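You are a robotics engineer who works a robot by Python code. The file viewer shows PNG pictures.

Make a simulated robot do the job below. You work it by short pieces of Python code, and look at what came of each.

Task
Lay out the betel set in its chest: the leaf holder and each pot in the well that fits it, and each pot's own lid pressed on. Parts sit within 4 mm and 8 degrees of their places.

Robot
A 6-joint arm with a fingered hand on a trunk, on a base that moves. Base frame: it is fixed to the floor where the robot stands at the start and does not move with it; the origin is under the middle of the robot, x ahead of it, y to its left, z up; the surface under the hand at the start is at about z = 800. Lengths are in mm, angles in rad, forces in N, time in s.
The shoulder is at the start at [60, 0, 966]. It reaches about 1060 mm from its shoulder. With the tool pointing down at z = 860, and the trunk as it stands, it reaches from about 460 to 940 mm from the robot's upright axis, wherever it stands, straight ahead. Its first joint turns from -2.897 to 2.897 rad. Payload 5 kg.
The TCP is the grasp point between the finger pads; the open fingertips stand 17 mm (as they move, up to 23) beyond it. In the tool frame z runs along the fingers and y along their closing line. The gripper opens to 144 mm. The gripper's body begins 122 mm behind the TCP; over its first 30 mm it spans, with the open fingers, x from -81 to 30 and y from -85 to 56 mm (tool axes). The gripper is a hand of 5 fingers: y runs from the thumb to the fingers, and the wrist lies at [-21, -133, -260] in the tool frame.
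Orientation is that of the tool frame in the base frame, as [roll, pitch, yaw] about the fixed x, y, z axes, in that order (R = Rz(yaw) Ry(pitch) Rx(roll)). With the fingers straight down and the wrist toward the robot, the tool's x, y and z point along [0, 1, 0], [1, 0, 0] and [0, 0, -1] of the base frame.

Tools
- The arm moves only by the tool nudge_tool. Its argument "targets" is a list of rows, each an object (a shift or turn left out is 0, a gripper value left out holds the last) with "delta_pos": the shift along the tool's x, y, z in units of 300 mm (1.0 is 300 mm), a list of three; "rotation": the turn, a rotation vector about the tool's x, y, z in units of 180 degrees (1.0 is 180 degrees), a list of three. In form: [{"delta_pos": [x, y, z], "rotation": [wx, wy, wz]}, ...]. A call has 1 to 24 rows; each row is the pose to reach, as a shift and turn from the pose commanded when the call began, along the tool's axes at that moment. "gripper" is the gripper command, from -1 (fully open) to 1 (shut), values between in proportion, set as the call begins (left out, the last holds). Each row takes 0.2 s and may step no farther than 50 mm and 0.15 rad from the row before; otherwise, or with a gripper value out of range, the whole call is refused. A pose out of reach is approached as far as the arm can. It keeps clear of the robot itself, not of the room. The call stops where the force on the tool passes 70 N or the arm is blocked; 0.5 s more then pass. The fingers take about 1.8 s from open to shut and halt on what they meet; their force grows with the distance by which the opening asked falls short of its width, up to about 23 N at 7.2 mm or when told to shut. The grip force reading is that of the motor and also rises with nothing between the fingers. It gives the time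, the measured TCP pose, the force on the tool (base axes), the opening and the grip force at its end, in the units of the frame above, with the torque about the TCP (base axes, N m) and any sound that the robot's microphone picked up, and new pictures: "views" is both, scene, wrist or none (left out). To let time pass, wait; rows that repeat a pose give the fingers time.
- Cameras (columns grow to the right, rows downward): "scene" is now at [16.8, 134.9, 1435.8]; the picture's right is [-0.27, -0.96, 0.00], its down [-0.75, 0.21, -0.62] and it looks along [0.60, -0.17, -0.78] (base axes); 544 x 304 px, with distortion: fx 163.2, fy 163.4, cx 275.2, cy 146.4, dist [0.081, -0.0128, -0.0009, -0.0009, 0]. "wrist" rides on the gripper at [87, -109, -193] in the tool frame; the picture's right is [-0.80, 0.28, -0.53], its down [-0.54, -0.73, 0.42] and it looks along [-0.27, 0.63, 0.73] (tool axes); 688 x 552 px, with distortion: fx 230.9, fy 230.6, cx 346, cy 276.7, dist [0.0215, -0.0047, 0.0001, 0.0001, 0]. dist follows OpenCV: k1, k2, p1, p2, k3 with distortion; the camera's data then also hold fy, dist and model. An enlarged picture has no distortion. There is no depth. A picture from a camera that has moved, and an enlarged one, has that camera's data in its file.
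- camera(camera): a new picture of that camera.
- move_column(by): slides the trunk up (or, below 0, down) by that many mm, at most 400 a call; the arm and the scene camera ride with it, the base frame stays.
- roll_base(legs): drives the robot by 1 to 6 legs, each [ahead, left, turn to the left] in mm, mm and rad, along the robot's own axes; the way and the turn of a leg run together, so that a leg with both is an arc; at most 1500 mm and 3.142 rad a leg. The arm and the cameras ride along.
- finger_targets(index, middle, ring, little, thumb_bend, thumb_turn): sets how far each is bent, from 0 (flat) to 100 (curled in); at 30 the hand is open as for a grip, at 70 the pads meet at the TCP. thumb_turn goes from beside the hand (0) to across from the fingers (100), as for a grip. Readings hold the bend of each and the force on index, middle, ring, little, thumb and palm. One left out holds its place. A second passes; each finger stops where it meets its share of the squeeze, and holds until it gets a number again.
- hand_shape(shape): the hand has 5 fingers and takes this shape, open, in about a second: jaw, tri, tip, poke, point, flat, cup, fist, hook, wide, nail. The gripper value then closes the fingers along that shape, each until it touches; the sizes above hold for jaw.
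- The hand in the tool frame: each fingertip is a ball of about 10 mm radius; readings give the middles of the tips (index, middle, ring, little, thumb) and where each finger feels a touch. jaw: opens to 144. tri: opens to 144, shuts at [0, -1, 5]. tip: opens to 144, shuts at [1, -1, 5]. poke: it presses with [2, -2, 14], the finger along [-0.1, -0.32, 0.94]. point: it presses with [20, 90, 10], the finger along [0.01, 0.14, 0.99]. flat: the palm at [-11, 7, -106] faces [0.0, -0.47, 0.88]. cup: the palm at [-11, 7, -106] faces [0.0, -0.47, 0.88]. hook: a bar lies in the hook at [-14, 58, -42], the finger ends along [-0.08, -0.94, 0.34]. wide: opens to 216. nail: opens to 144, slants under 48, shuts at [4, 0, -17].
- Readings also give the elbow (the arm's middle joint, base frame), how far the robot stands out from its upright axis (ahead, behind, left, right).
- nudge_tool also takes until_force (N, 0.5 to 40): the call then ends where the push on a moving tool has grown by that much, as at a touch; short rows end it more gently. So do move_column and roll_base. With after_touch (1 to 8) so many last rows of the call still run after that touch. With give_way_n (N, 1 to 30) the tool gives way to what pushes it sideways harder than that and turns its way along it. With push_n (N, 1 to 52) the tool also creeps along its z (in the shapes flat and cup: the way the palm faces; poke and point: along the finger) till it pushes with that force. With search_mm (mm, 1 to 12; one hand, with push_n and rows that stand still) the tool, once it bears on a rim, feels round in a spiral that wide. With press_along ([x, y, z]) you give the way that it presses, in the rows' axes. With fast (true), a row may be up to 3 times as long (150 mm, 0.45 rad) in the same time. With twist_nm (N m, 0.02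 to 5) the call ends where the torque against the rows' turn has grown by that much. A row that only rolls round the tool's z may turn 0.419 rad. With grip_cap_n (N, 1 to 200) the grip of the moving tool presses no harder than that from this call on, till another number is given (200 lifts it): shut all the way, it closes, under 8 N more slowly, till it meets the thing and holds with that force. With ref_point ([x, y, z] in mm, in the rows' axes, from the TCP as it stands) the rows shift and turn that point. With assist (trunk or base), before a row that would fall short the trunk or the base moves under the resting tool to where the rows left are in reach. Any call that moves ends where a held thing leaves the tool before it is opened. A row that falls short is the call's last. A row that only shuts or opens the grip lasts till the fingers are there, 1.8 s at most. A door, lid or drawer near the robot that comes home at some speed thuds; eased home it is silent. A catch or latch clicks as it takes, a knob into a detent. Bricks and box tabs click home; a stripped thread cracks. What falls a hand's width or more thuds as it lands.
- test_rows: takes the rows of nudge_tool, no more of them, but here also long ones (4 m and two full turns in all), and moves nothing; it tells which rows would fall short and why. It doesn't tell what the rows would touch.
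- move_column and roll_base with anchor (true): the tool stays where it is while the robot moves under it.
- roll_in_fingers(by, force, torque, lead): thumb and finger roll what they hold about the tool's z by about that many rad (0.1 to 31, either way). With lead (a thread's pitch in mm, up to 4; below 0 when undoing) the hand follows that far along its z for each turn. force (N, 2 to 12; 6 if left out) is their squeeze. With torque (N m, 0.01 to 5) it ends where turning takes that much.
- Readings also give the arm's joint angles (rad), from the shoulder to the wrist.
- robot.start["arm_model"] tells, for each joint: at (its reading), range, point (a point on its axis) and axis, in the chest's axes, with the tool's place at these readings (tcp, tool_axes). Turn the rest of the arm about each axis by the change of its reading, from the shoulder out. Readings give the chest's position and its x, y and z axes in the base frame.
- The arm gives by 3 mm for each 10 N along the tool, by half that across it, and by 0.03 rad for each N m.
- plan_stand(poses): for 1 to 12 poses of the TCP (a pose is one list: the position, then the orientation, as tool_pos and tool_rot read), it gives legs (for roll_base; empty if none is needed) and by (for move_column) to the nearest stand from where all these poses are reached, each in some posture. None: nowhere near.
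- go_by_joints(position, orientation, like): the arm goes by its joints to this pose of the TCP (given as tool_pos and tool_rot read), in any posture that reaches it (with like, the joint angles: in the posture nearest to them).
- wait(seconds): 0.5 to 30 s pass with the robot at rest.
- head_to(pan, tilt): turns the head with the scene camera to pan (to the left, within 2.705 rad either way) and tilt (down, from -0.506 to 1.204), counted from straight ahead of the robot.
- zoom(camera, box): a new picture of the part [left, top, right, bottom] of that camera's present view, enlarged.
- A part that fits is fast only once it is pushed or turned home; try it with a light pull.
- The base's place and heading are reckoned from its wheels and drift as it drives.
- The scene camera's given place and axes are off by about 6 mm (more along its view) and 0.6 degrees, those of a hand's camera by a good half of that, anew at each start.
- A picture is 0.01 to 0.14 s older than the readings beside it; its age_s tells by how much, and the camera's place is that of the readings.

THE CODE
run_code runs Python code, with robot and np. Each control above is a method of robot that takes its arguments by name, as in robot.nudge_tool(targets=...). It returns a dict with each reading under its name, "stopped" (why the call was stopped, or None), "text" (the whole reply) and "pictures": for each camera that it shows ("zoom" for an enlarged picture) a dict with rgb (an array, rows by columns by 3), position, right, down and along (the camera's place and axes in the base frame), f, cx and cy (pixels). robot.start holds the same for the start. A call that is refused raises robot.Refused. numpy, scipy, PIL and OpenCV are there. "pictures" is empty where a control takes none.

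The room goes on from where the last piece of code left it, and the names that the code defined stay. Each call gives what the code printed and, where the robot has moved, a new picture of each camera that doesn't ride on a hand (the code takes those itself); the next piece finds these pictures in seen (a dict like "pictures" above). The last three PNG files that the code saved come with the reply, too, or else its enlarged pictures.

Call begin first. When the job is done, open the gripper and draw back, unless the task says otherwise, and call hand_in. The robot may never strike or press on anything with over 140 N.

Request:
begin()

```text
The code runs in /workdir/runs/start0.
clock: 0.0
tool_pos: [524.4, 123.0, 1090.6]
tool_rot: [-3.141, 0.001, 1.572]
contact_force: [0.3, -0.7, 0.2]
ft_torque: [-0.02, 0.01, -0.05]
opening: 143.6
grip_force: 0.0
shape: jaw
bend: [30.0, 30.0, 30.0, 30.0, 30.0, 97.0]
finger forces: [0.0, 0.0, 0.0, 0.1, 0.1, 0.0]
fingertips: [[8.6, 81.2, 5.1], [-15.8, 82.1, 6.6], [-39.3, 82.5, 1.0], [-60.4, 79.8, -25.7], [0.5, -82.5, 2.7]]
joint angles: [-0.297, -0.293, 0.0, 1.874, -0.518, 1.11, 0.066]
elbow: [-3.7, -17.5, 1315.0]
trunk travel left (down, up): [-375.0, 215.0]
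robot x, y, heading: [-4.3, 1.5, -0.002]
stands out: [632.0, 319.0, 319.0, 319.0]
chest position: [-0.2, 1.8, 966.0]
chest axes: [[1.0, 0.0, -0.0004], [0.0, 1.0, -0.0006], [0.0004, 0.0006, 1.0]]
head pan, tilt: [-0.278, 0.897]
at 0 s; pictures: scene
```

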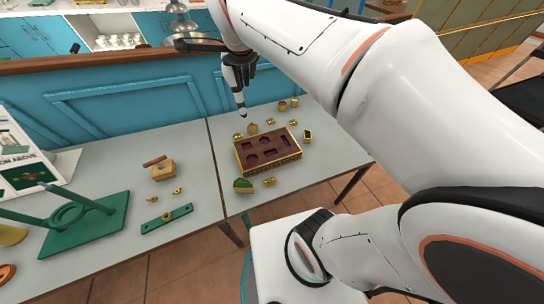

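```python
import numpy as np, cv2
from PIL import Image
print(robot.start.keys())
print(robot.start['arm_model'])
r=robot.zoom(camera='scene',box=[215,90,335,200])
z=r['pictures']['zoom']; print({k:v for k,v in z.items() if k!='rgb'}, z['rgb'].shape)
Image.fromarray(z['rgb']).save('z1.png')
r=robot.camera(camera='wrist')
w=r['pictures']['wrist']; print({k:v for k,v in w.items() if k!='rgb'})
Image.fromarray(w['rgb']).save('w1.png')
```

```text
dict_keys(['stopped', 'text', 'clock', 'tool_pos', 'tool_rot', 'contact_force', 'ft_torque', 'opening', 'grip_force', 'shape', 'bend', 'finger forces', 'fingertips', 'joint angles', 'elbow', 'trunk travel left (down, up)', 'robot x, y, heading', 'stands out', 'chest position', 'chest axes', 'head pan, tilt', 'pictures', 'arm_model'])
{'at': [-0.29601, -0.29391, 0.0, 1.87466, -0.51801, 1.10985, 0.0665], 'range': [[-2.86234, 2.86234], [-1.46608, 2.05949], [0.0, 0.0], [0.03491, 2.56563], [-2.86234, 2.86234], [-2.86234, 2.86234], [-3.00197, 3.00197]], 'point': [[59.7, -0.5, -171.4], [59.6, -0.6, 0.3], [30.2, -9.6, 101.8], [-2.7, -19.8, 350.1], [123.3, 18.6, 388.0], [390.1, 100.0, 385.4], [432.2, 100.1, 329.5]], 'axis': [[0.0004, 0.0006, -1.0], [-0.2917, 0.9565, 0.0005], [0.0, 0.0, 0.0], [-0.2917, 0.9565, 0.0005], [0.9565, 0.2917, -0.0095], [0.255, 0.8645, -0.4331], [0.602, 0.001, -0.7985]], 'slides': [False, False, False, False, False, False, False], 'tcp': [523.5, 121.6, 125.2], 'tool_axes': [[-0.0002, 1.0, 0.001], [1.0, 0.0002, 0.0002], [0.0002, 0.001, -1.0]]}
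{'position': array([  16.8,  134.9, 1435.8]), 'right': array([-2.742e-01, -9.617e-01,  7.000e-04]), 'down': array([-0.7518,  0.2139, -0.6237]), 'along': array([ 0.5997, -0.1715, -0.7816]), 'f': 460.3, 'cx': 272.4, 'cy': 157.2, 'age_s': 0.013} (307, 544, 3)
{'position': array([ 415.4,  210.7, 1282.5]), 'right': array([ 0.2862, -0.7966,  0.5325]), 'down': array([-0.7258, -0.543 , -0.4223]), 'along': array([ 0.6256, -0.2656, -0.7336]), 'f': 230.9, 'cx': 346.0, 'cy': 276.7, 'fy': 230.6, 'dist': array([ 0.0215, -0.0047,  0.0001,  0.0001,  0.    ]), 'model': 'radial', 'age_s': 0.041}
at 0 s; pictures: z1.png, w1.png
```

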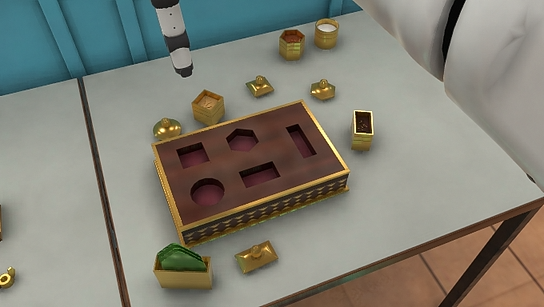

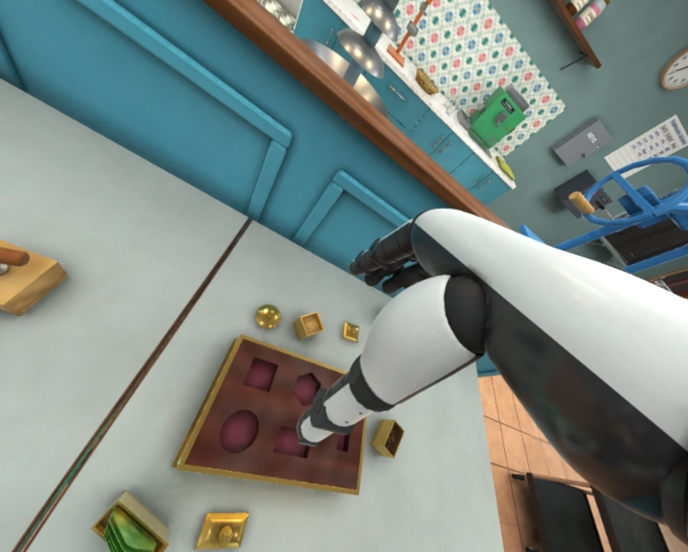

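```python
import pickle
def save(p,name,scale=1):
    im=Image.fromarray(p['rgb'])
    if scale!=1: im=im.resize((int(im.width*scale),int(im.height*scale)),Image.LANCZOS)
    im.save(name)
def zoom(cam,box,name=None,scale=1):
    p=robot.zoom(camera=cam,box=[float(b) for b in box])['pictures']['zoom']
    if name: save(p,name,scale)
    return p
A1=zoom('scene',[228,108,294,146],'a1.png',2)
A2=zoom('scene',[262,90,328,150],'a2.png',2)
A3=zoom('scene',[225,150,305,200],'a3.png',2)
```

```text
at 0 s; pictures: a1.png, a2.png, a3.png
```

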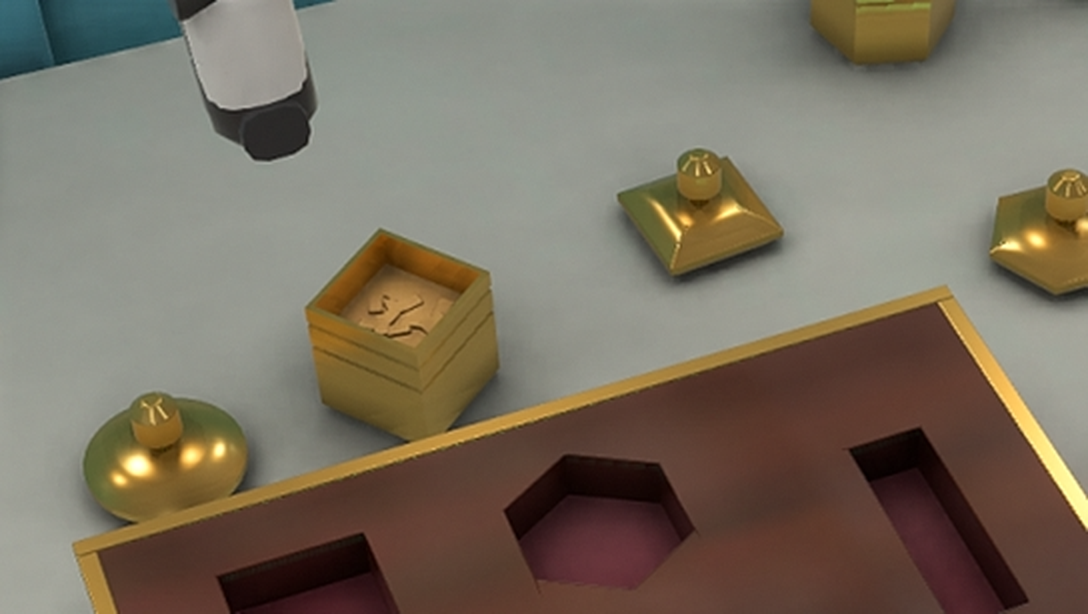

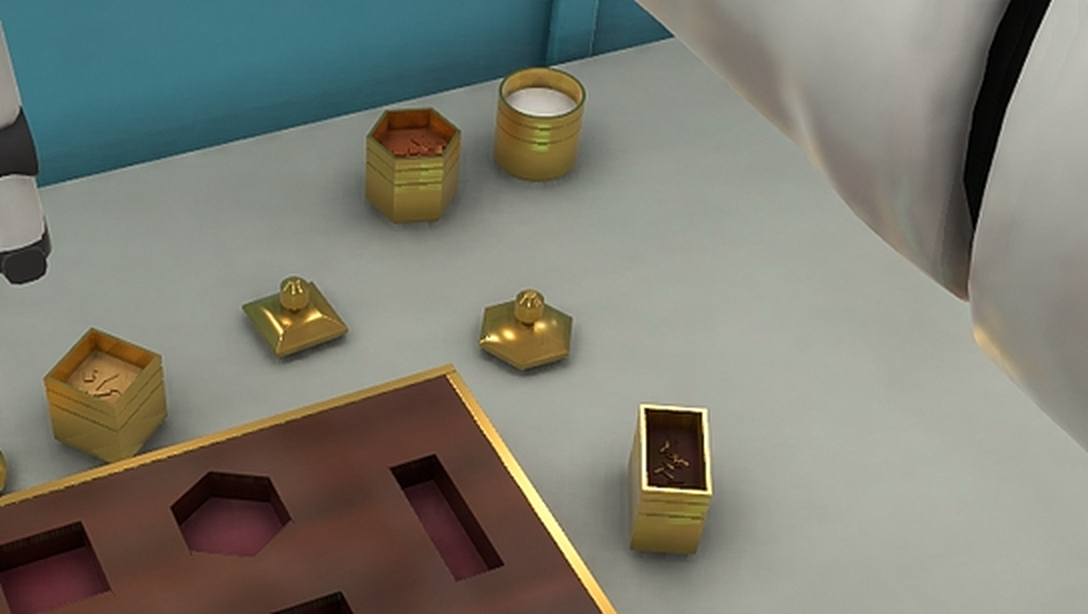

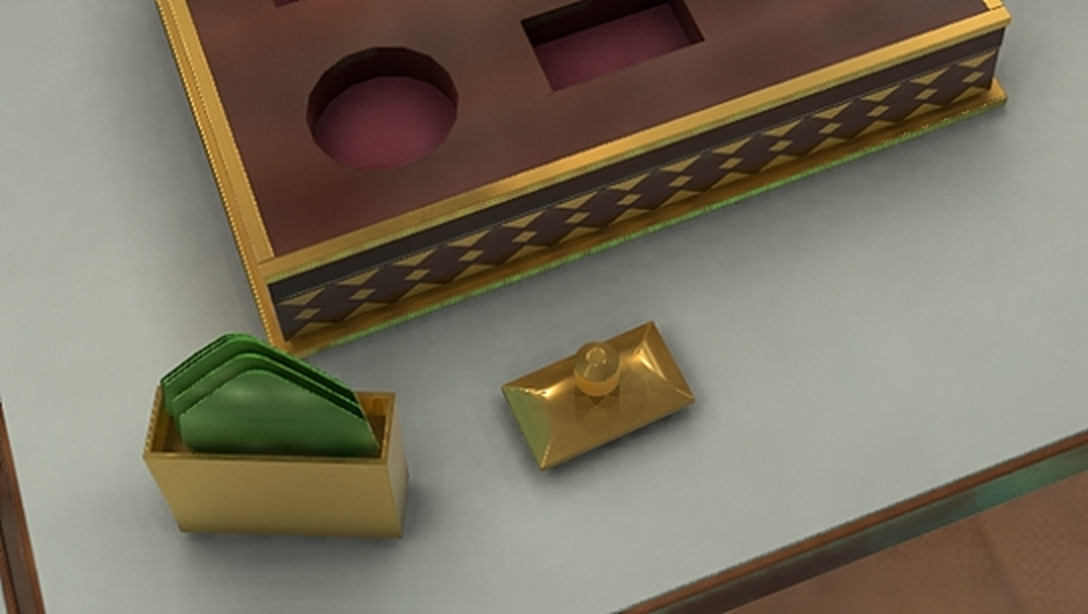

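```python
np.set_printoptions(precision=1,suppress=True,linewidth=160)
from scipy.spatial.transform import Rotation as Rot
def ray(p,u,v,s=1):
    u=(u+.5)/s-.5; v=(v+.5)/s-.5
    if 'dist' in p:
        K=np.array([[p['f'],0,p['cx']],[0,p['fy'],p['cy']],[0,0,1]])
        x,y=cv2.undistortPoints(np.array([[[u,v]]],float),K,np.array(p['dist']))[0,0]
    else: x=(u-p['cx'])/p['f']; y=(v-p['cy'])/p['f']
    d=p['along']+x*p['right']+y*p['down']
    return np.array(p['position'],float),d/np.linalg.norm(d)
def onz(p,u,v,z,s=1):
    o,d=ray(p,u,v,s); return o+d*(z-o[2])/d[2]
def proj(p,X,s=1):
    X=np.atleast_2d(np.array(X,float))-p['position']
    c=np.stack([X@p['right'],X@p['down'],X@p['along']],1)
    if 'dist' in p:
        K=np.array([[p['f'],0,p['cx']],[0,p['fy'],p['cy']],[0,0,1]])
        uv=cv2.projectPoints(c,np.zeros(3),np.zeros(3),K,np.array(p['dist']))[0][:,0]
    else: uv=np.stack([c[:,0]/c[:,2]*p['f']+p['cx'],c[:,1]/c[:,2]*p['f']+p['cy']],1)
    return (uv+.5)*s-.5
def tri(rays):
    A=np.zeros((3,3));b=np.zeros(3)
    for o,d in rays:
        M=np.eye(3)-np.outer(d,d);A+=M;b+=M@o
    X=np.linalg.solve(A,b)
    return X,[float(np.linalg.norm(np.cross(X-o,d))) for o,d in rays]
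for n,p in (('A1',A1),('A2',A2),('A3',A3)): print(n,p['f'],p['cx'],p['cy'],p['rgb'].shape,p['along'])
print('leaf bottom',onz(A3,180,531,800,2),onz(A3,402,538,800,2))
for z in (840,850,860): print('leaf top',z,onz(A3,144,457,z,2),onz(A3,386,462,z,2),onz(A3,395,393,z,2))
print('chest base',onz(A3,283,358,800,2),onz(A3,1007,102,800,2))
for z in (840,850,860): print('chest top',z,onz(A3,262,280,z,2),onz(A3,1011,18,z,2),onz(A1,75,543,z,2),onz(A1,946,286,z,2))
print('sq bottom',onz(A1,322,402,800,2),onz(A1,499,369,800,2))
for z in (840,850): print('sq top',[onz(A1,u,v,z,2) for u,v in ((306,305),(381,229),(490,271),(419,350))])
print('rect bottom',onz(A2,630,549,800,2),onz(A2,697,553,800,2))
for z in (840,850): print('rect top',[onz(A2,u,v,z,2) for u,v in ((639,405),(708,408),(712,494),(639,490))])
print('hex',onz(A2,413,132,845,2),'round',onz(A2,542,91,845,2))
print('lids',onz(A1,165,460,806,2),onz(A1,700,215,806,2),onz(A2,526,335,806,2),onz(A3,597,394,806,2))
```

```text
A1 1327.3 386.2 310.3 (307, 544, 3) [ 0.6 -0.2 -0.8]
A2 844.5 170.5 288.4 (307, 544, 3) [ 0.6 -0.2 -0.8]
A3 1013.4 334.1 -22.5 (307, 544, 3) [ 0.6 -0.2 -0.8]
leaf bottom [316.7 215.2 800. ] [294.5 145.8 800. ]
leaf top 840 [325.3 217.9 840. ] [302.8 145.1 840. ] [325.3 137.9 840. ]
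leaf top 850 [320.1 216.5 850. ] [298. 145. 850.] [320.1 137.8 850. ]
leaf top 860 [314.9 215.1 860. ] [293.2 144.8 860. ] [314.9 137.8 860. ]
chest base [369.7 172.8 800. ] [ 401.1 -108.6  800. ]
chest top 840 [377.9 172.6 840. ] [ 411.3 -108.7  840. ] [558.3 193.5 840. ] [590.5 -86.5 840. ]
chest top 850 [371.9 171.9 850. ] [ 404.7 -104.6  850. ] [549.2 192.5 850. ] [580.8 -82.8 850. ]
chest top 860 [365.8 171.3 860. ] [ 398.1 -100.5  860. ] [540.2 191.5 860. ] [571.2 -79.1 860. ]
sq bottom [633.5 112.4 800. ] [632.3  53.4 800. ]
sq top [array([637.9, 111.5, 840. ]), array([665.9,  82.1, 840. ]), array([637. ,  52.1, 840. ]), array([608.5,  80.9, 840. ])]
sq top [array([627.4, 111.9, 850. ]), array([655.,  83., 850.]), array([626.6,  53.5, 850. ]), array([598.5,  81.8, 850. ])]
rect bottom [ 483.1 -144.9  800. ] [ 471.8 -175.4  800. ]
rect top [array([ 538.1, -166.1,  840. ]), array([ 526.9, -197.9,  840. ]), array([ 474.5, -177. ,  840. ]), array([ 486.2, -145. ,  840. ])]
rect top [array([ 529.4, -161.1,  850. ]), array([ 518.4, -192.4,  850. ]), array([ 466.8, -171.8,  850. ]), array([ 478.3, -140.3,  850. ])]
hex [ 769.6 -122.2  845. ] round [ 785.9 -205.9  845. ]
lids [616.3 165.2 806. ] [679.7 -28.3 806. ] [ 633.4 -144.7  806. ] [323.8  72.2 806. ]
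at 0 s; pictures: none, as the robot has not moved
```

```python
from scipy.optimize import least_squares
S={'r':robot.start}
def upd(r):
    if 'tool_pos' in r: S['r']=r
    return r
def P(): return np.array(S['r']['tool_pos'],float)
def RM(): return Rot.from_euler('xyz',S['r']['tool_rot']).as_matrix()
def Rd(psi,tilt=0,lean=0):
    a=np.radians(psi); y=np.array([np.cos(a),np.sin(a),0]); z=np.array([0,0,-1.]); x=np.cross(y,z)
    R=np.stack([x,y,z],1)
    return R@Rot.from_euler('xy',[tilt,lean],degrees=True).as_matrix()
def eul(R): return [float(a) for a in Rot.from_matrix(R).as_euler('xyz')]
def psi_of(R): return np.degrees(np.arctan2(R[1,1],R[0,1]))
def row(p0,R0,p,R):
    return {'delta_pos':[float(a) for a in R0.T@(np.array(p)-p0)/300],'rotation':[float(a) for a in Rot.from_matrix(R0.T@R).as_rotvec()/np.pi]}
AM=robot.start['arm_model']
q0=np.array(AM['at']);pts=np.array(AM['point']);axs=np.array(AM['axis']);rng=np.array(AM['range'])
T0=np.array(AM['tcp']);R0m=np.array(AM['tool_axes']).T
def fk(q,full=False):
    R=np.eye(3);t=np.zeros(3);ps=[]
    for i in range(7):
        ps.append(R@pts[i]+t)
        if i==2: continue
        Ri=Rot.from_rotvec(axs[i]/np.linalg.norm(axs[i])*(q[i]-q0[i])).as_matrix()
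        t=t+R@(pts[i]-Ri@pts[i]);R=R@Ri
    if full: return R@T0+t,R@R0m,np.array(ps)
    return R@T0+t,R@R0m
idx=[0,1,3,4,5,6]
def ik(p,R,chest=(0,1.8,966),qi=None):
    qi=q0.copy() if qi is None else np.array(qi,float)
    def f(x):
        q=qi.copy();q[idx]=x;pp,RR=fk(q)
        return np.r_[pp+chest-p,300*Rot.from_matrix(RR@R.T).as_rotvec()]
    s=least_squares(f,np.clip(qi[idx],rng[idx,0]+1e-3,rng[idx,1]-1e-3),bounds=(rng[idx,0],rng[idx,1]))
    q=qi.copy();q[idx]=s.x
    return q,np.linalg.norm(s.fun)
tests={'leafA':([312,178,840],-17),'leafB':([312,178,840],73),'leafC':([312,178,840],-107),'rlid':([324,72,825],0),'rlid90':([324,72,825],90),'rlid-90':([324,72,825],-90),'round':([786,-206,835],-15),'rectp':([498,-166,835],68),'wellr':([420,120,870],0),'wellrect':([430,30,870],7),'wleaf':([490,-55,870],-83),'wleaf2':([490,-55,870],7),'wleaf3':([490,-55,870],97)}
for ch in ((0,2,966),(0,2,1150),(-130,2,966),(-130,2,1100)):
    print(ch)
    for k,(p,a) in tests.items():
        q,e=ik(np.array(p),Rd(a),np.array(ch)); print('  ',k,np.round(q,2).tolist(),round(e,1))
```

```text
(0, 2, 966)
   leafA [-1.02, -0.41, 0.0, 2.57, -1.07, 1.18, 1.41] 23.6
   leafB [-0.19, -0.4, 0.0, 2.57, 0.51, 0.99, -1.85] 17.8
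   leafC [-0.85, 0.06, 0.0, 2.16, -0.83, 1.85, 2.22] 0.0
   rlid [-0.35, -0.53, 0.0, 2.57, -0.54, 0.82, 0.34] 82.7
   rlid90 [0.22, -0.24, 0.0, 2.51, 0.32, 1.35, -2.56] 0.0
   rlid-90 [-0.7, -0.17, 0.0, 2.44, -0.97, 1.61, 2.02] 0.0
   round [0.32, 0.61, 0.0, 1.4, -0.08, 0.57, -0.25] 0.0
   rectp [0.63, 0.31, 0.0, 1.86, 0.24, 1.47, -2.55] 0.0
   wellr [-0.41, -0.48, 0.0, 2.57, -0.66, 0.59, 0.63] 0.4
   wellrect [0.04, -0.49, 0.0, 2.57, 0.09, 0.52, -0.46] 4.2
   wleaf [-0.18, -0.01, 0.0, 2.16, -1.1, 1.37, 1.6] 0.0
   wleaf2 [0.3, -0.26, 0.0, 2.4, 0.44, 0.54, -1.01] 0.0
   wleaf3 [0.38, 0.26, 0.0, 1.83, 0.04, 1.71, -2.78] 0.0
(0, 2, 1150)
   leafA [-1.04, 0.29, 0.0, 2.57, -1.46, 0.79, 2.31] 46.2
   leafB [-0.17, 0.29, 0.0, 2.57, 1.29, 0.68, -2.68] 39.5
   leafC [-0.85, 0.46, 0.0, 2.21, -0.64, 1.28, 2.58] 0.0
   rlid [-0.4, 0.3, 0.0, 2.57, -1.93, 0.31, 2.13] 112.7
   rlid90 [0.22, 0.33, 0.0, 2.56, 0.84, 0.86, -2.99] 0.0
   rlid-90 [-0.7, 0.36, 0.0, 2.49, -0.92, 1.0, 2.58] 0.0
   round [0.32, 0.88, 0.0, 1.45, 0.13, 0.2, -0.28] 0.0
   rectp [0.63, 0.64, 0.0, 1.9, 0.49, 1.12, -2.71] 0.0
   wellr [-0.41, 0.14, 0.0, 2.57, -1.98, 0.3, 2.18] 37.1
   wellrect [0.04, 0.14, 0.0, 2.57, -0.74, -0.18, 0.68] 41.7
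   wleaf [-0.18, 0.36, 0.0, 2.26, -1.21, 0.97, 2.15] 0.0
   wleaf2 [0.3, 0.21, 0.0, 2.51, -0.87, -0.35, 0.68] 0.0
   wleaf3 [0.38, 0.56, 0.0, 1.92, 0.27, 1.3, -2.85] 0.0
(-130, 2, 966)
   leafA [-0.67, -0.2, 0.0, 2.43, -1.08, 0.82, 1.37] 0.0
   leafB [-0.12, -0.06, 0.0, 2.29, 0.6, 0.96, -1.98] 0.0
   leafC [-0.66, 0.3, 0.0, 1.85, -0.95, 1.87, 2.04] 0.0
   rlid [-0.19, -0.32, 0.0, 2.57, -0.49, 0.33, 0.46] 4.3
   rlid90 [0.15, 0.11, 0.0, 2.14, 0.35, 1.32, -2.49] 0.0
   rlid-90 [-0.5, 0.12, 0.0, 2.13, -1.03, 1.53, 1.9] 0.0
   round [0.26, 1.12, 0.0, 0.52, -0.27, 1.0, -0.27] 0.0
   rectp [0.51, 0.59, 0.0, 1.43, 0.22, 1.53, -2.39] 0.0
   wellr [-0.27, -0.09, 0.0, 2.25, -0.54, 0.46, 0.49] 0.0
   wellrect [0.02, -0.09, 0.0, 2.24, 0.14, 0.42, -0.46] 0.0
   wleaf [-0.14, 0.32, 0.0, 1.74, -1.11, 1.41, 1.49] 0.0
   wleaf2 [0.21, 0.09, 0.0, 2.04, 0.36, 0.51, -0.85] 0.0
   wleaf3 [0.3, 0.59, 0.0, 1.35, 0.0, 1.84, -2.7] 0.0
(-130, 2, 1100)
   leafA [-0.67, 0.15, 0.0, 2.51, -1.59, 0.61, 2.11] 0.0
   leafB [-0.12, 0.25, 0.0, 2.36, 1.04, 0.73, -2.41] 0.0
   leafC [-0.66, 0.53, 0.0, 1.91, -0.82, 1.52, 2.3] 0.0
   rlid [-0.19, 0.13, 0.0, 2.57, 0.72, -0.21, -0.46] 23.5
   rlid90 [0.15, 0.39, 0.0, 2.2, 0.59, 1.04, -2.68] 0.0
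   rlid-90 [-0.5, 0.4, 0.0, 2.18, -1.0, 1.2, 2.23] 0.0
   round [0.26, 1.22, 0.0, 0.67, -0.18, 0.71, -0.18] 0.0
   rectp [0.51, 0.77, 0.0, 1.49, 0.37, 1.3, -2.47] 0.0
   wellr [-0.27, 0.18, 0.0, 2.35, -1.68, 0.18, 1.8] 0.0
   wellrect [0.02, 0.18, 0.0, 2.35, 1.78, 0.1, -1.95] 0.0
   wleaf [-0.14, 0.51, 0.0, 1.83, -1.12, 1.16, 1.8] 0.0
   wleaf2 [0.21, 0.33, 0.0, 2.13, 1.18, 0.24, -1.57] 0.0
   wleaf3 [0.3, 0.74, 0.0, 1.44, 0.14, 1.56, -2.72] 0.0
at 0 s; pictures: none, as the robot has not moved
```

```python
r=upd(robot.head_to(pan=2.6,tilt=0.95)); save(r['pictures']['scene'],'b1.png',1.5)
r=upd(robot.head_to(pan=-2.6,tilt=0.95)); save(r['pictures']['scene'],'b2.png',1.5)
r=upd(robot.head_to(pan=0,tilt=0.85)); print(r['text'])
```

```text
clock: 10.1
tool_pos: [524.0, 123.0, 1090.6]
tool_rot: [-3.139, 0.001, 1.572]
contact_force: [-0.2, 0.2, 0.5]
ft_torque: [-0.01, -0.01, -0.01]
opening: 143.6
grip_force: 0.0
shape: jaw
bend: [30.0, 30.0, 30.0, 30.0, 30.0, 97.0]
finger forces: [0.0, 0.0, 0.0, 0.0, 0.1, 0.0]
fingertips: [[8.6, 81.2, 5.1], [-15.8, 82.1, 6.6], [-39.3, 82.5, 1.0], [-60.4, 79.8, -25.7], [0.5, -82.5, 2.7]]
joint angles: [-0.297, -0.295, 0.0, 1.874, -0.518, 1.11, 0.066]
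elbow: [-3.7, -17.5, 1315.0]
trunk travel left (down, up): [-375.0, 215.0]
robot x, y, heading: [-4.3, 1.5, -0.002]
stands out: [632.0, 319.0, 319.0, 319.0]
chest position: [-0.3, 1.8, 966.0]
chest axes: [[1.0, 0.0, -0.0004], [0.0, 1.0, -0.0006], [0.0004, 0.0006, 1.0]]
head pan, tilt: [-0.002, 0.85]
at 10 s; pictures: scene, b1.png, b2.png
```

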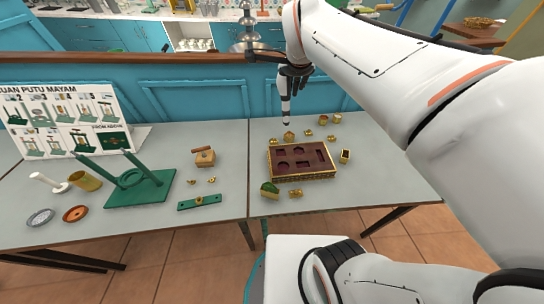

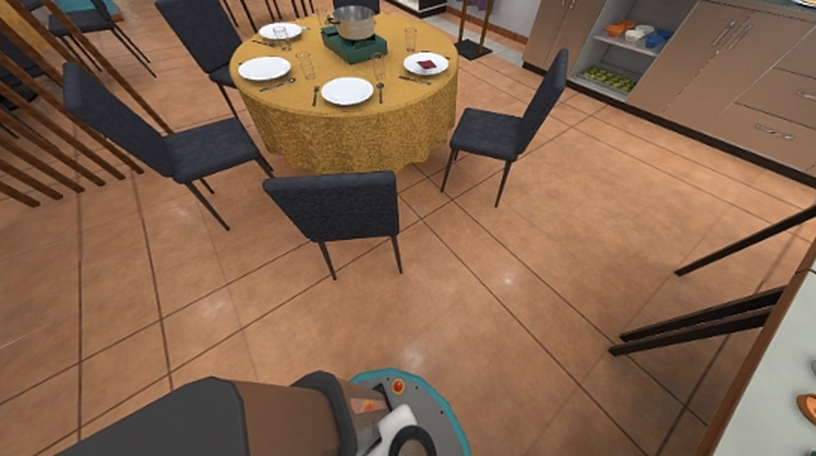

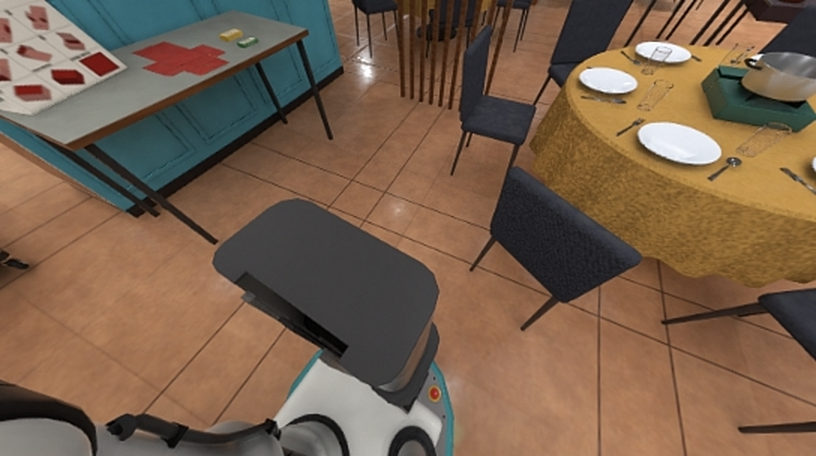

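```python
r=upd(robot.roll_base(legs=[[-130,0,0]])); print(r['text'])
from scipy.spatial.transform import Slerp
def brief(r):
    R=RM()
    print('t',r['clock'],'pos',r['tool_pos'],'psi %.1f'%psi_of(R),'z',np.round(R[:,2],3).tolist(),'F',r['contact_force'],'T',r['ft_torque'],'open',r['opening'],'gf',r['grip_force'],'ff',r['finger forces'],'stop',r['stopped'], {k:r[k] for k in r if 'sound' in k or 'heard' in k})
def plan(p0,R0,p,R,step=40,ang=0.12,minrows=1):
    p=np.array(p,float)
    rv=Rot.from_matrix(R0.T@R).as_rotvec()
    n=int(max(minrows,np.ceil(np.linalg.norm(p-p0)/step),np.ceil(np.linalg.norm(rv)/ang)))
    return [(p0+(p-p0)*k/n,R0@Rot.from_rotvec(rv*k/n).as_matrix()) for k in range(1,n+1)]
def chk(p,R):
    p0,R0=P(),RM()
    w=plan(p0,R0,p,R,minrows=1)
    if len(w)>24: w=[w[int(i)] for i in np.linspace(0,len(w)-1,24)]
    return robot.test_rows(targets=[row(p0,R0,*a) for a in w])['text']
def goto(p,R=None,step=40,ang=0.12,hold=0,quiet=False,**kw):
    if R is None: R=RM()
    while True:
        p0,R0=P(),RM()
        w=plan(p0,R0,p,R,step,ang)
        w=w+[w[-1]]*hold
        last=len(w)<=24
        r=upd(robot.nudge_tool(targets=[row(p0,R0,*a) for a in w[:24]],**kw))
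        if last or r['stopped']: break
    if not quiet or r['stopped']: brief(r)
    return r
print(chk([450,50,1000],Rd(0)))
```

```text
clock: 11.7
tool_pos: [393.0, 120.8, 1090.9]
tool_rot: [3.141, 0.0, 1.565]
contact_force: [-1.2, -0.3, -0.3]
ft_torque: [-0.02, -0.04, 0.0]
opening: 143.9
grip_force: 0.0
shape: jaw
bend: [30.0, 30.0, 30.0, 30.0, 30.0, 97.0]
finger forces: [0.0, 0.0, 0.1, 0.0, 0.1, 0.0]
fingertips: [[8.6, 81.2, 5.1], [-15.8, 82.1, 6.6], [-39.3, 82.5, 1.0], [-61.0, 79.9, -27.1], [0.5, -82.5, 2.7]]
joint angles: [-0.297, -0.295, 0.0, 1.874, -0.518, 1.11, 0.066]
elbow: [-136.5, -20.4, 1311.1]
trunk travel left (down, up): [-375.0, 215.0]
robot x, y, heading: [-131.7, 2.2, -0.009]
stands out: [632.0, 319.0, 319.0, 319.0]
chest position: [-129.9, 0.3, 965.7]
chest axes: [[1.0, -0.0029, -0.0003], [0.0029, 1.0, -0.0006], [0.0003, 0.0006, 1.0]]
head pan, tilt: [-0.002, 0.85]
every row is in reach
fingertips at the last pose, as now bent (base frame): [[532.0, 59.0, 995.0], [533.0, 34.0, 994.0], [534.0, 11.0, 1000.0], [531.0, -11.0, 1027.0], [368.0, 49.0, 997.0]]
at 12 s; pictures: scene
```

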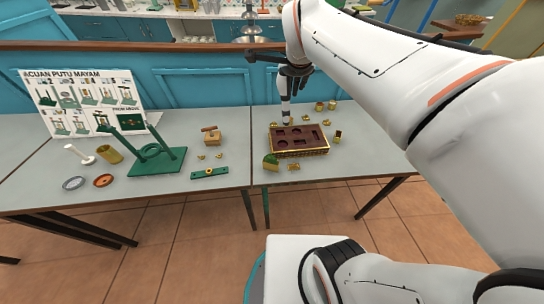

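```python
def wcam(name=None,scale=1):
    r=robot.camera(camera='wrist'); p=r['pictures']['wrist']
    if name: save(p,name,scale)
    return p
goto([500,-120,1000],Rd(0),hold=2)
W=wcam('w1.png',1.5)
print(W['position'],W['along'])
R=RM(); print(R.T@(W['position']-P()), R.T@W['along']*1000,R.T@W['right']*1000)
```

```text
t 14.4 pos [500.9, -118.9, 999.3] psi 0.2 z [0.001, -0.001, -1.0] F [0.5, 0.2, -1.4] T [-0.01, -0.02, 0.02] open 143.9 gf 0.1 ff [0.0, 0.0, 0.1, 0.1, 0.0, 0.1] stop None {}
[ 391.9  -31.6 1190.9] [ 0.6 -0.3 -0.7]
[  87.5 -108.6 -191.8] [-270.7  626.2  731.1] [-796.   281.5 -535.8]
at 14 s; pictures: scene, w1.png
```

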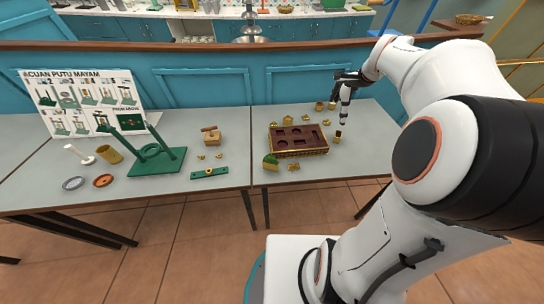

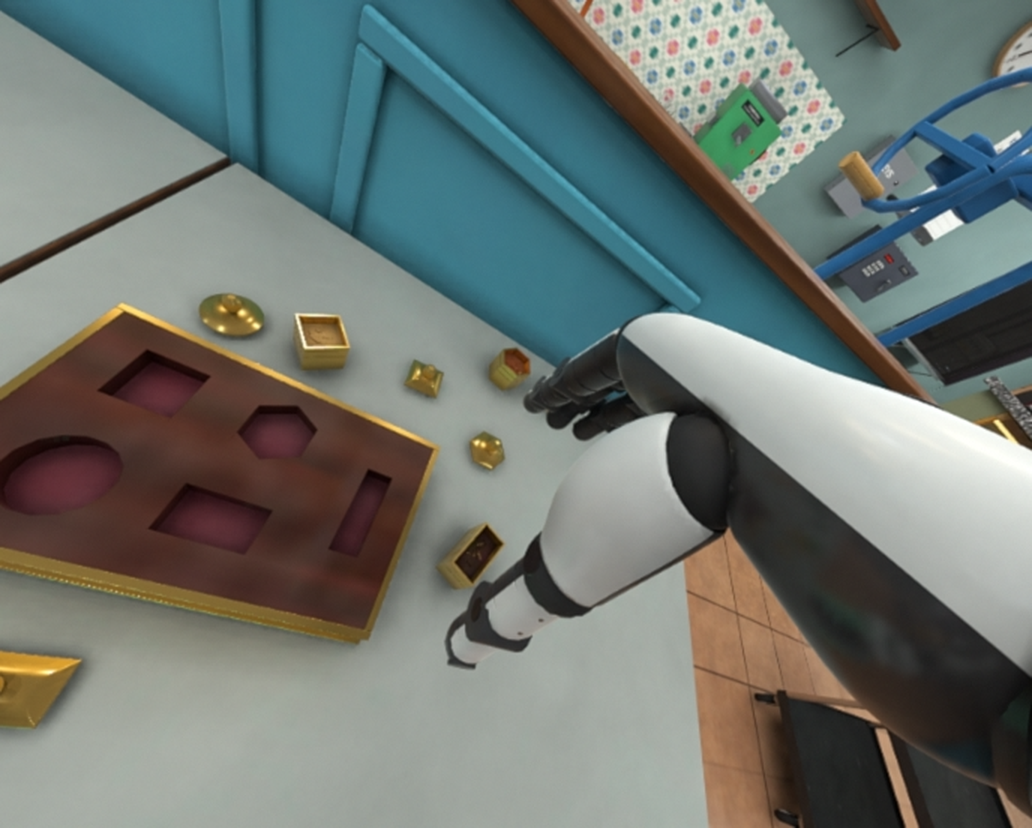

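```python
def look(X,half,cam='wrist',name=None,scale=1,base=None):
    b=base if base is not None else robot.camera(camera=cam)['pictures'][cam]
    X=np.array(X,float)
    h=np.array(half,float)*np.ones(3)
    c=np.array([X+h*np.array([i,j,k]) for i in (-1,1) for j in (-1,1) for k in (-1,1)])
    uv=proj(b,c); H,Wd=b['rgb'].shape[:2]
    lo=np.maximum(uv.min(0),0);hi=np.minimum(uv.max(0),[Wd-1,H-1])
    p=zoom(cam,[lo[0],lo[1],hi[0],hi[1]],name,scale)
    p['tp']=P();p['tR']=RM();p['cam']=cam
    return p
def mosaic(ps,name,cols=2,scale=1):
    ims=[p['rgb'] if isinstance(p,dict) else p for p in ps]
    h=max(i.shape[0] for i in ims);w=max(i.shape[1] for i in ims)
    rows=(len(ims)+cols-1)//cols
    M=np.zeros((rows*h,cols*w,3),np.uint8)
    for k,i in enumerate(ims): M[k//cols*h:k//cols*h+i.shape[0],k%cols*w:k%cols*w+i.shape[1]]=i
    save({'rgb':M},name,scale)
CH=[]
CC=[476,44,850]
CH.append(look(CC,[100,150,1]))
for p,a in (([480,-100,1000],40),([560,-20,1000],80),([400,0,1000],-40),([470,60,1000],-85),([400,-60,960],0)):
    t=chk(p,Rd(a))
    if not t.startswith('every'): print(p,a,t); continue
    goto(p,Rd(a),hold=2); CH.append(look(CC,[100,150,1]))
mosaic(CH,'m.png',3,0.8)
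print([(round(p['f']),p['rgb'].shape) for p in CH])
```

```text
t 16.1 pos [479.4, -99.9, 999.4] psi 39.9 z [0.001, 0.005, -1.0] F [0.4, -0.4, 0.2] T [-0.01, 0.02, 0.04] open 143.9 gf 0.0 ff [0.0, 0.1, 0.0, 0.1, 0.0, 0.0] stop None {}
t 18.0 pos [561.7, -21.2, 1000.2] psi 80.1 z [-0.001, -0.006, -1.0] F [0.1, -0.9, 0.0] T [0.01, 0.03, -0.03] open 143.9 gf 0.2 ff [0.1, 0.0, 0.1, 0.0, 0.0, 0.0] stop None {}
t 22.6 pos [399.5, -1.1, 998.7] psi -40.2 z [-0.001, -0.004, -1.0] F [0.3, -0.1, -0.4] T [-0.01, 0.0, -0.01] open 143.9 gf 0.0 ff [0.0, 0.1, 0.1, 0.1, 0.0, 0.0] stop None {}
t 25.4 pos [470.5, 61.2, 1002.6] psi -84.8 z [0.0, 0.006, -1.0] F [-0.1, 0.2, -0.5] T [0.02, 0.02, 0.01] open 143.9 gf 0.1 ff [0.0, 0.0, 0.0, 0.0, 0.0, 0.0] stop None {}
t 29.2 pos [398.9, -59.3, 960.5] psi -0.3 z [-0.004, -0.002, -1.0] F [-0.1, -0.1, -0.6] T [-0.01, 0.02, 0.01] open 143.9 gf 0.0 ff [0.1, 0.0, 0.0, 0.0, 0.1, 0.1] stop None {}
[(482, (548, 688, 3)), (614, (548, 688, 3)), (562, (548, 688, 3)), (634, (548, 688, 3)), (506, (548, 688, 3)), (558, (548, 688, 3))]
at 29 s; pictures: scene, m.png
```

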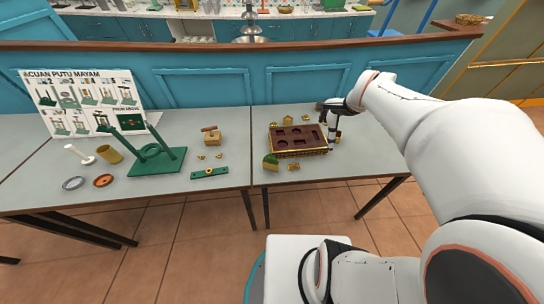

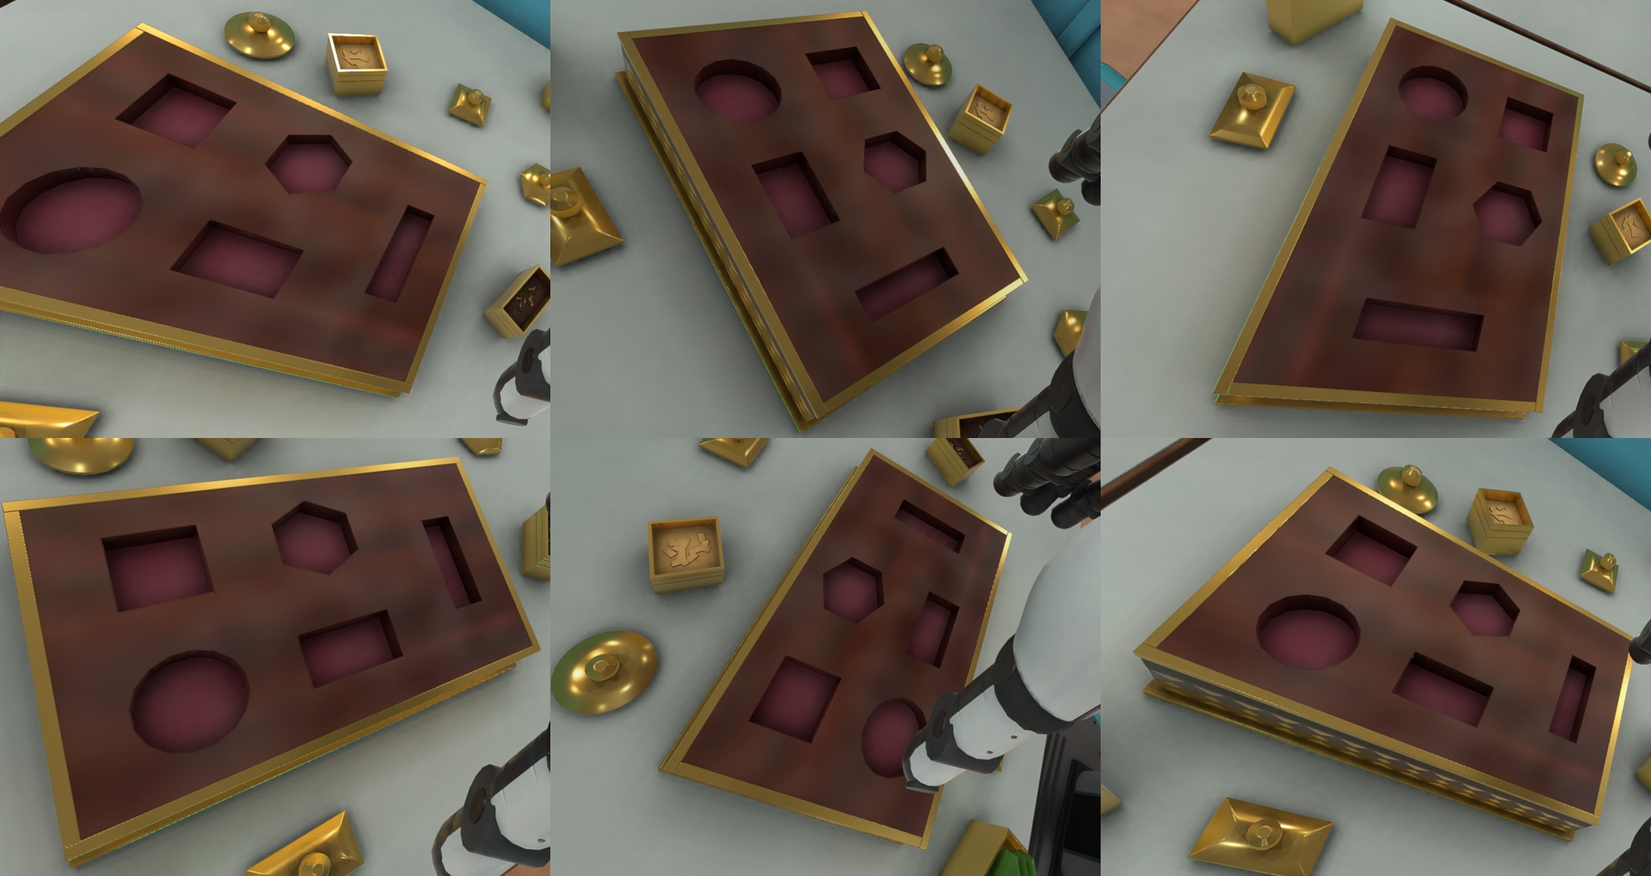

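```python
obs=[
[(171,73),(237,103),(194,148),(116,117),(209,221),(303,252),(275,298),(170,269),(409,205),(434,214),(397,302),(365,293)],
[(859,47),(880,90),(830,99),(806,52),(802,152),(839,222),(794,238),(752,162),(944,247),(959,273),(873,322),(855,292)],
[(1553,114),(1546,152),(1497,137),(1507,97),(1437,158),(1419,229),(1361,218),(1390,145),(1484,315),(1478,351),(1353,337),(1366,298)],
[(101,538),(198,525),(215,591),(118,612),(298,632),(387,610),(403,657),(314,688),(422,520),(449,516),(481,602),(456,609)],
[(749,720),(787,655),(840,677),(811,743),(908,653),(930,592),(959,605),(940,668),(895,517),(905,499),(965,536),(957,553)],
[(1361,515),(1417,546),(1389,587),(1326,553),(1413,652),(1493,686),(1478,727),(1392,692),(1573,656),(1595,665),(1576,743),(1550,734)]]
OB=[(np.array(o,float)+.5)/0.8-.5-np.array([k%3*688,k//3*548]) for k,o in enumerate(obs)]
def camR(p): return np.stack([p['right'],p['down'],p['along']],1)
def adj(p,he,dv=np.zeros(6)):
    # he: shift (camera axes), rotvec (camera axes); dv: per-view shift, rot in base axes
    R=camR(p); U,_,V=np.linalg.svd(R);R=U@V
    R2=Rot.from_rotvec(dv[3:]).as_matrix()@R@Rot.from_rotvec(he[3:]).as_matrix()
    q=dict(p);q['position']=p['position']+R@he[:3]+dv[:3];q['right'],q['down'],q['along']=R2.T
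    return q
X0=np.array([tri([ray(CH[k],*OB[k][j]) for k in range(6)])[0] for j in range(12)])
print(X0)
def res(x):
    he=x[:6];z=x[6];X=np.c_[x[7:31].reshape(12,2),np.full(12,z)];dv=x[31:].reshape(6,6)
    r=[(proj(adj(CH[k],he,dv[k]),X)-OB[k]).ravel()/0.8 for k in range(6)]
    return np.r_[np.concatenate(r),he[:3]/3,he[3:]/0.006,(dv[:,:3]/0.6).ravel(),(dv[:,3:]/0.002).ravel()]
x0=np.r_[np.zeros(6),X0[:,2].mean(),X0[:,:2].ravel(),np.zeros(36)]
s=least_squares(res,x0,x_scale='jac');x=s.x
cov=np.linalg.inv(s.jac.T@s.jac);sd=np.sqrt(np.diag(cov))
print('he',x[:3],x[3:6]*1000,'sd',sd[:3],sd[3:6]*1000,'z',x[6],sd[6],'rms',np.sqrt(np.mean(s.fun[:144]**2)))
print(x[7:31].reshape(12,2),sd[7:9]);dv=x[31:].reshape(6,6);print(dv*np.array([1,1,1,1e3,1e3,1e3]))
HE=x[:6].copy();XW=x[7:31].reshape(12,2).copy();ZT=x[6];DV=dv.copy()
for k in range(3):
    c=XW[4*k:4*k+4];print(c.mean(0),[ (round(np.linalg.norm(c[i]-c[(i+1)%4]),1),round(np.degrees(np.arctan2(*(c[i]-c[(i+1)%4])[::-1])),1)) for i in range(4)])
```

```text
[[526.1 157.3 846.3]
 [530.4 113.  846.9]
 [486.7 107.7 845.6]
 [481.1 152.  847.1]
 [450.3  65.8 848.5]
 [458.4   7.3 847.5]
 [424.9   2.4 848. ]
 [416.9  61.7 848.6]
 [525.1 -36.1 848. ]
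 [527.9 -58.9 849.6]
 [453.4 -69.1 847.4]
 [450.5 -46.  846.4]]
he [ 0.6 -2.5  2. ] [6.  0.5 4.5] sd [1.9 1.7 2.4] [3.2 2.8 3.8] z 857.1645831206347 3.8321481931498447 rms 1.5125726465427802
[[526.1 154.9]
 [530.4 111.7]
 [487.6 106.3]
 [482.5 149.8]
 [452.7  66. ]
 [460.3   9. ]
 [427.5   4.1]
 [419.9  61.9]
 [525.4 -33.4]
 [528.7 -56. ]
 [455.4 -65.6]
 [452.1 -42.9]] [0.9 1.2]
[[-0.1 -0.2  0.6  0.4 -0.1  0.9]
 [ 0.1  0.3 -0.2  0.2 -1.2  1. ]
 [-0.2  0.1  0.3  2.1  0.3 -0.8]
 [ 0.2 -0.1  0.  -0.9 -0.   1. ]
 [ 0.1  0.2 -0.4  1.5 -0.8 -0.4]
 [-0.1 -0.4 -0.4 -0.4  1.6 -1.9]]
[506.7 130.7] [(np.float64(43.4), np.float64(95.7)), (np.float64(43.2), np.float64(7.2)), (np.float64(43.8), np.float64(-83.4)), (np.float64(43.9), np.float64(-173.3))]
[440.1  35.3] [(np.float64(57.6), np.float64(97.6)), (np.float64(33.1), np.float64(8.5)), (np.float64(58.3), np.float64(-82.5)), (np.float64(33.0), np.float64(-172.9))]
[490.4 -49.5] [(np.float64(22.8), np.float64(98.3)), (np.float64(74.0), np.float64(7.4)), (np.float64(22.9), np.float64(-81.8)), (np.float64(73.9), np.float64(-172.6))]
at 29 s; pictures: none, as the robot has not moved
```

```python
print(s.status,s.nfev,s.cost)
print(np.round(s.fun[:144].reshape(6,24)*0.8,1))
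from scipy.ndimage import map_coordinates, gaussian_filter
def ortho(p,c,z,half,res=0.2):
    hx,hy=(half,half) if np.isscalar(half) else half
    xs=c[0]+np.arange(hx,-hx-1e-6,-res);ys=c[1]+np.arange(hy,-hy-1e-6,-res)
    Y,X=np.meshgrid(ys,xs)
    uv=proj(p,np.c_[X.ravel(),Y.ravel(),np.full(X.size,z)]).astype(np.float32)
    return cv2.remap(p['rgb'],uv[:,0].reshape(X.shape),uv[:,1].reshape(X.shape),cv2.INTER_CUBIC)
mosaic([ortho(adj(CH[k],HE,DV[k]),[476,44],ZT,(100,150),0.5) for k in range(6)],'m.png',3,1)
```

```text
2 4 170.29323170292656
[[-1.  -0.5  0.4  0.2 -0.8  0.4 -0.8  0.9  1.4 -1.4  1.  -2.1  0.1  0.2 -0.3 -0.4 -0.1  0.1  1.   1.3 -0.7  0.9  0.5  0.8]
 [-1.9 -0.3  1.2 -1.3  1.8  0.2 -0.   1.7 -0.5 -1.2  1.4 -3.  -1.5  1.   0.3  2.8 -0.1  0.4  0.3 -0.3 -1.2 -0.3  0.1 -0.1]
 [ 0.8 -0.3 -0.4  0.5  0.7 -0.3  1.2 -0.5  0.1  0.5 -4.7 -0.5  1.1  0.1 -0.  -0.3  0.6  0.5 -0.3 -0.6  0.8  0.   0.5  0.4]
 [ 2.  -1.5 -1.8  0.4 -0.7  0.1  0.1 -1.1 -0.   5.1 -0.7 -0.5  0.7 -2.4 -0.2  0.2  0.4  1.2 -1.9 -0.2  1.1 -1.8  1.   0.2]
 [-0.5 -0.8  0.6 -0.3  2.8  1.1  0.1 -0.3 -2.6 -0.2 -0.8 -0.7  0.5  1.7 -0.8  0.5 -0.5  0.1 -2.   0.   0.2 -1.1  2.4  0.6]
 [-1.6 -0.3  0.7  1.8  1.7 -1.2 -1.  -0.2  2.3 -0.1  0.3  1.7 -0.6  0.3 -0.6 -0.4 -0.3 -0.8  0.9  2.3 -0.5  0.2 -1.1 -2.5]]
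at 29 s; pictures: m.png
```

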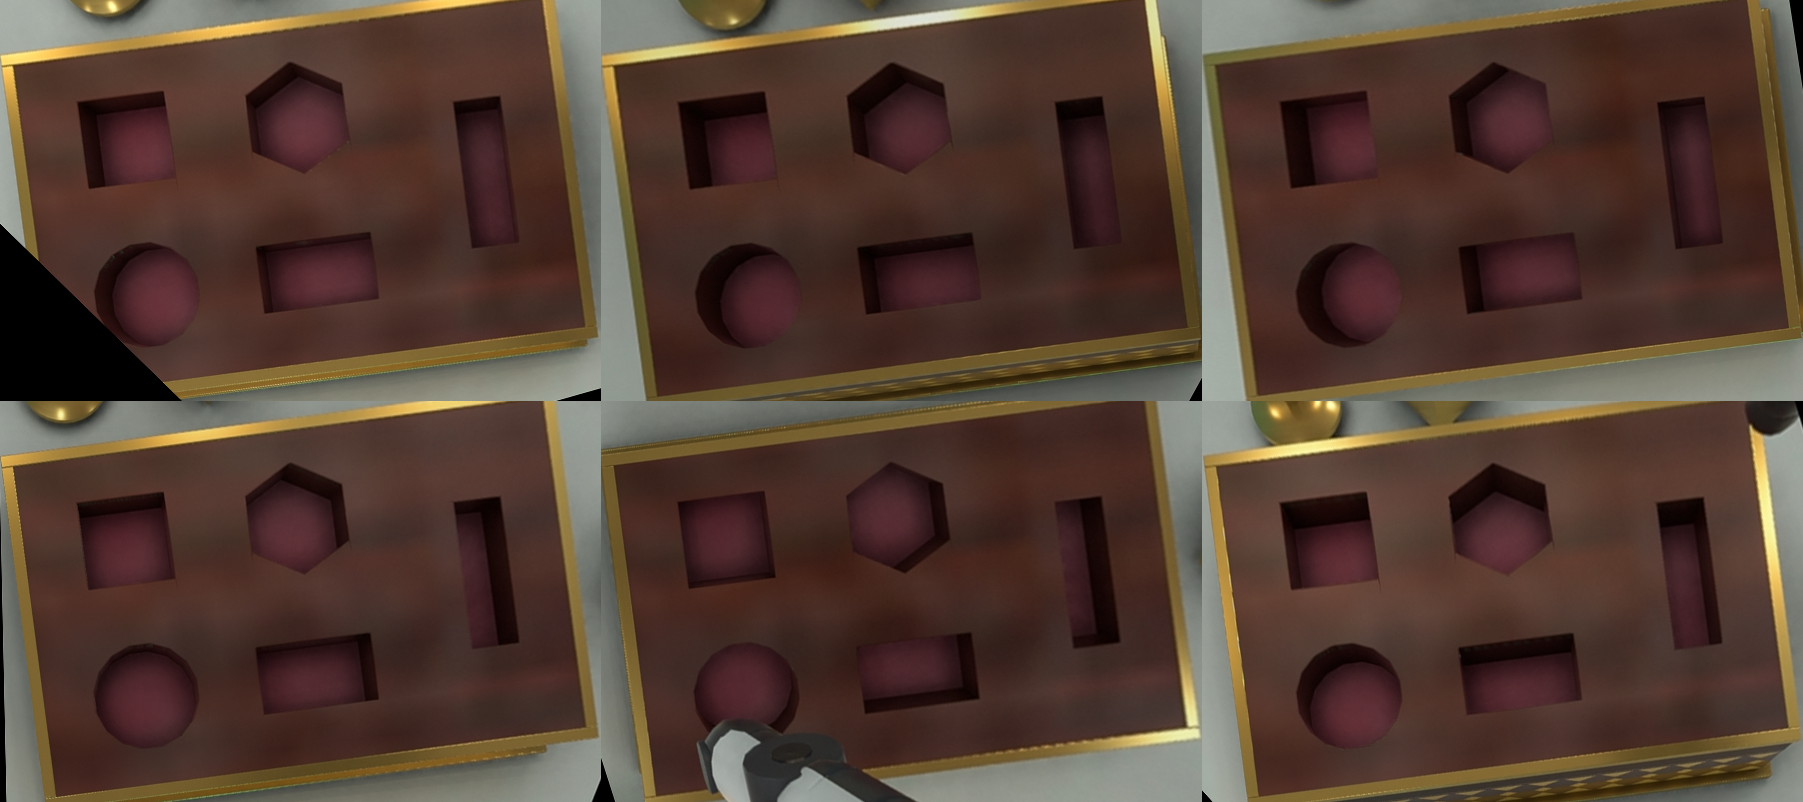

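```python
for p,R in (([430,-60,980],Rd(0,25,0)),([500,-60,1000],Rd(0,-15,0)),([460,-20,1000],Rd(0,0,-20)),([460,-120,1000],Rd(0,0,20))):
    t=chk(p,R)
    if not t.startswith('every'): print(p,t); continue
    goto(p,R,hold=2); CH.append(look(CC,[100,150,1]))
mosaic(CH[6:],'m.png',2,0.8)
```

```text
t 30.5 pos [430.2, -60.9, 978.6] psi -0.0 z [-0.42, 0.003, -0.907] F [-0.1, -0.5, -0.4] T [0.01, -0.02, -0.01] open 144.0 gf 0.1 ff [0.0, 0.0, 0.0, 0.0, 0.0, 0.1] stop None {}
t 32.2 pos [499.0, -60.1, 1001.3] psi 0.4 z [0.26, -0.003, -0.966] F [0.2, 0.5, 0.2] T [0.01, 0.01, -0.01] open 144.0 gf 0.1 ff [0.1, 0.0, 0.0, 0.0, 0.0, 0.1] stop None {}
t 33.6 pos [460.3, -18.7, 998.8] psi 0.0 z [0.002, -0.335, -0.942] F [0.2, 0.3, 0.3] T [-0.03, 0.03, 0.03] open 144.0 gf 0.1 ff [0.0, 0.0, 0.0, 0.0, 0.0, 0.1] stop None {}
t 35.4 pos [460.9, -121.1, 1001.8] psi 0.4 z [-0.005, 0.339, -0.941] F [0.5, -0.4, 1.2] T [0.02, 0.01, 0.02] open 144.0 gf 0.1 ff [0.0, 0.1, 0.0, 0.0, 0.1, 0.1] stop None {}
at 35 s; pictures: scene, m.png
```

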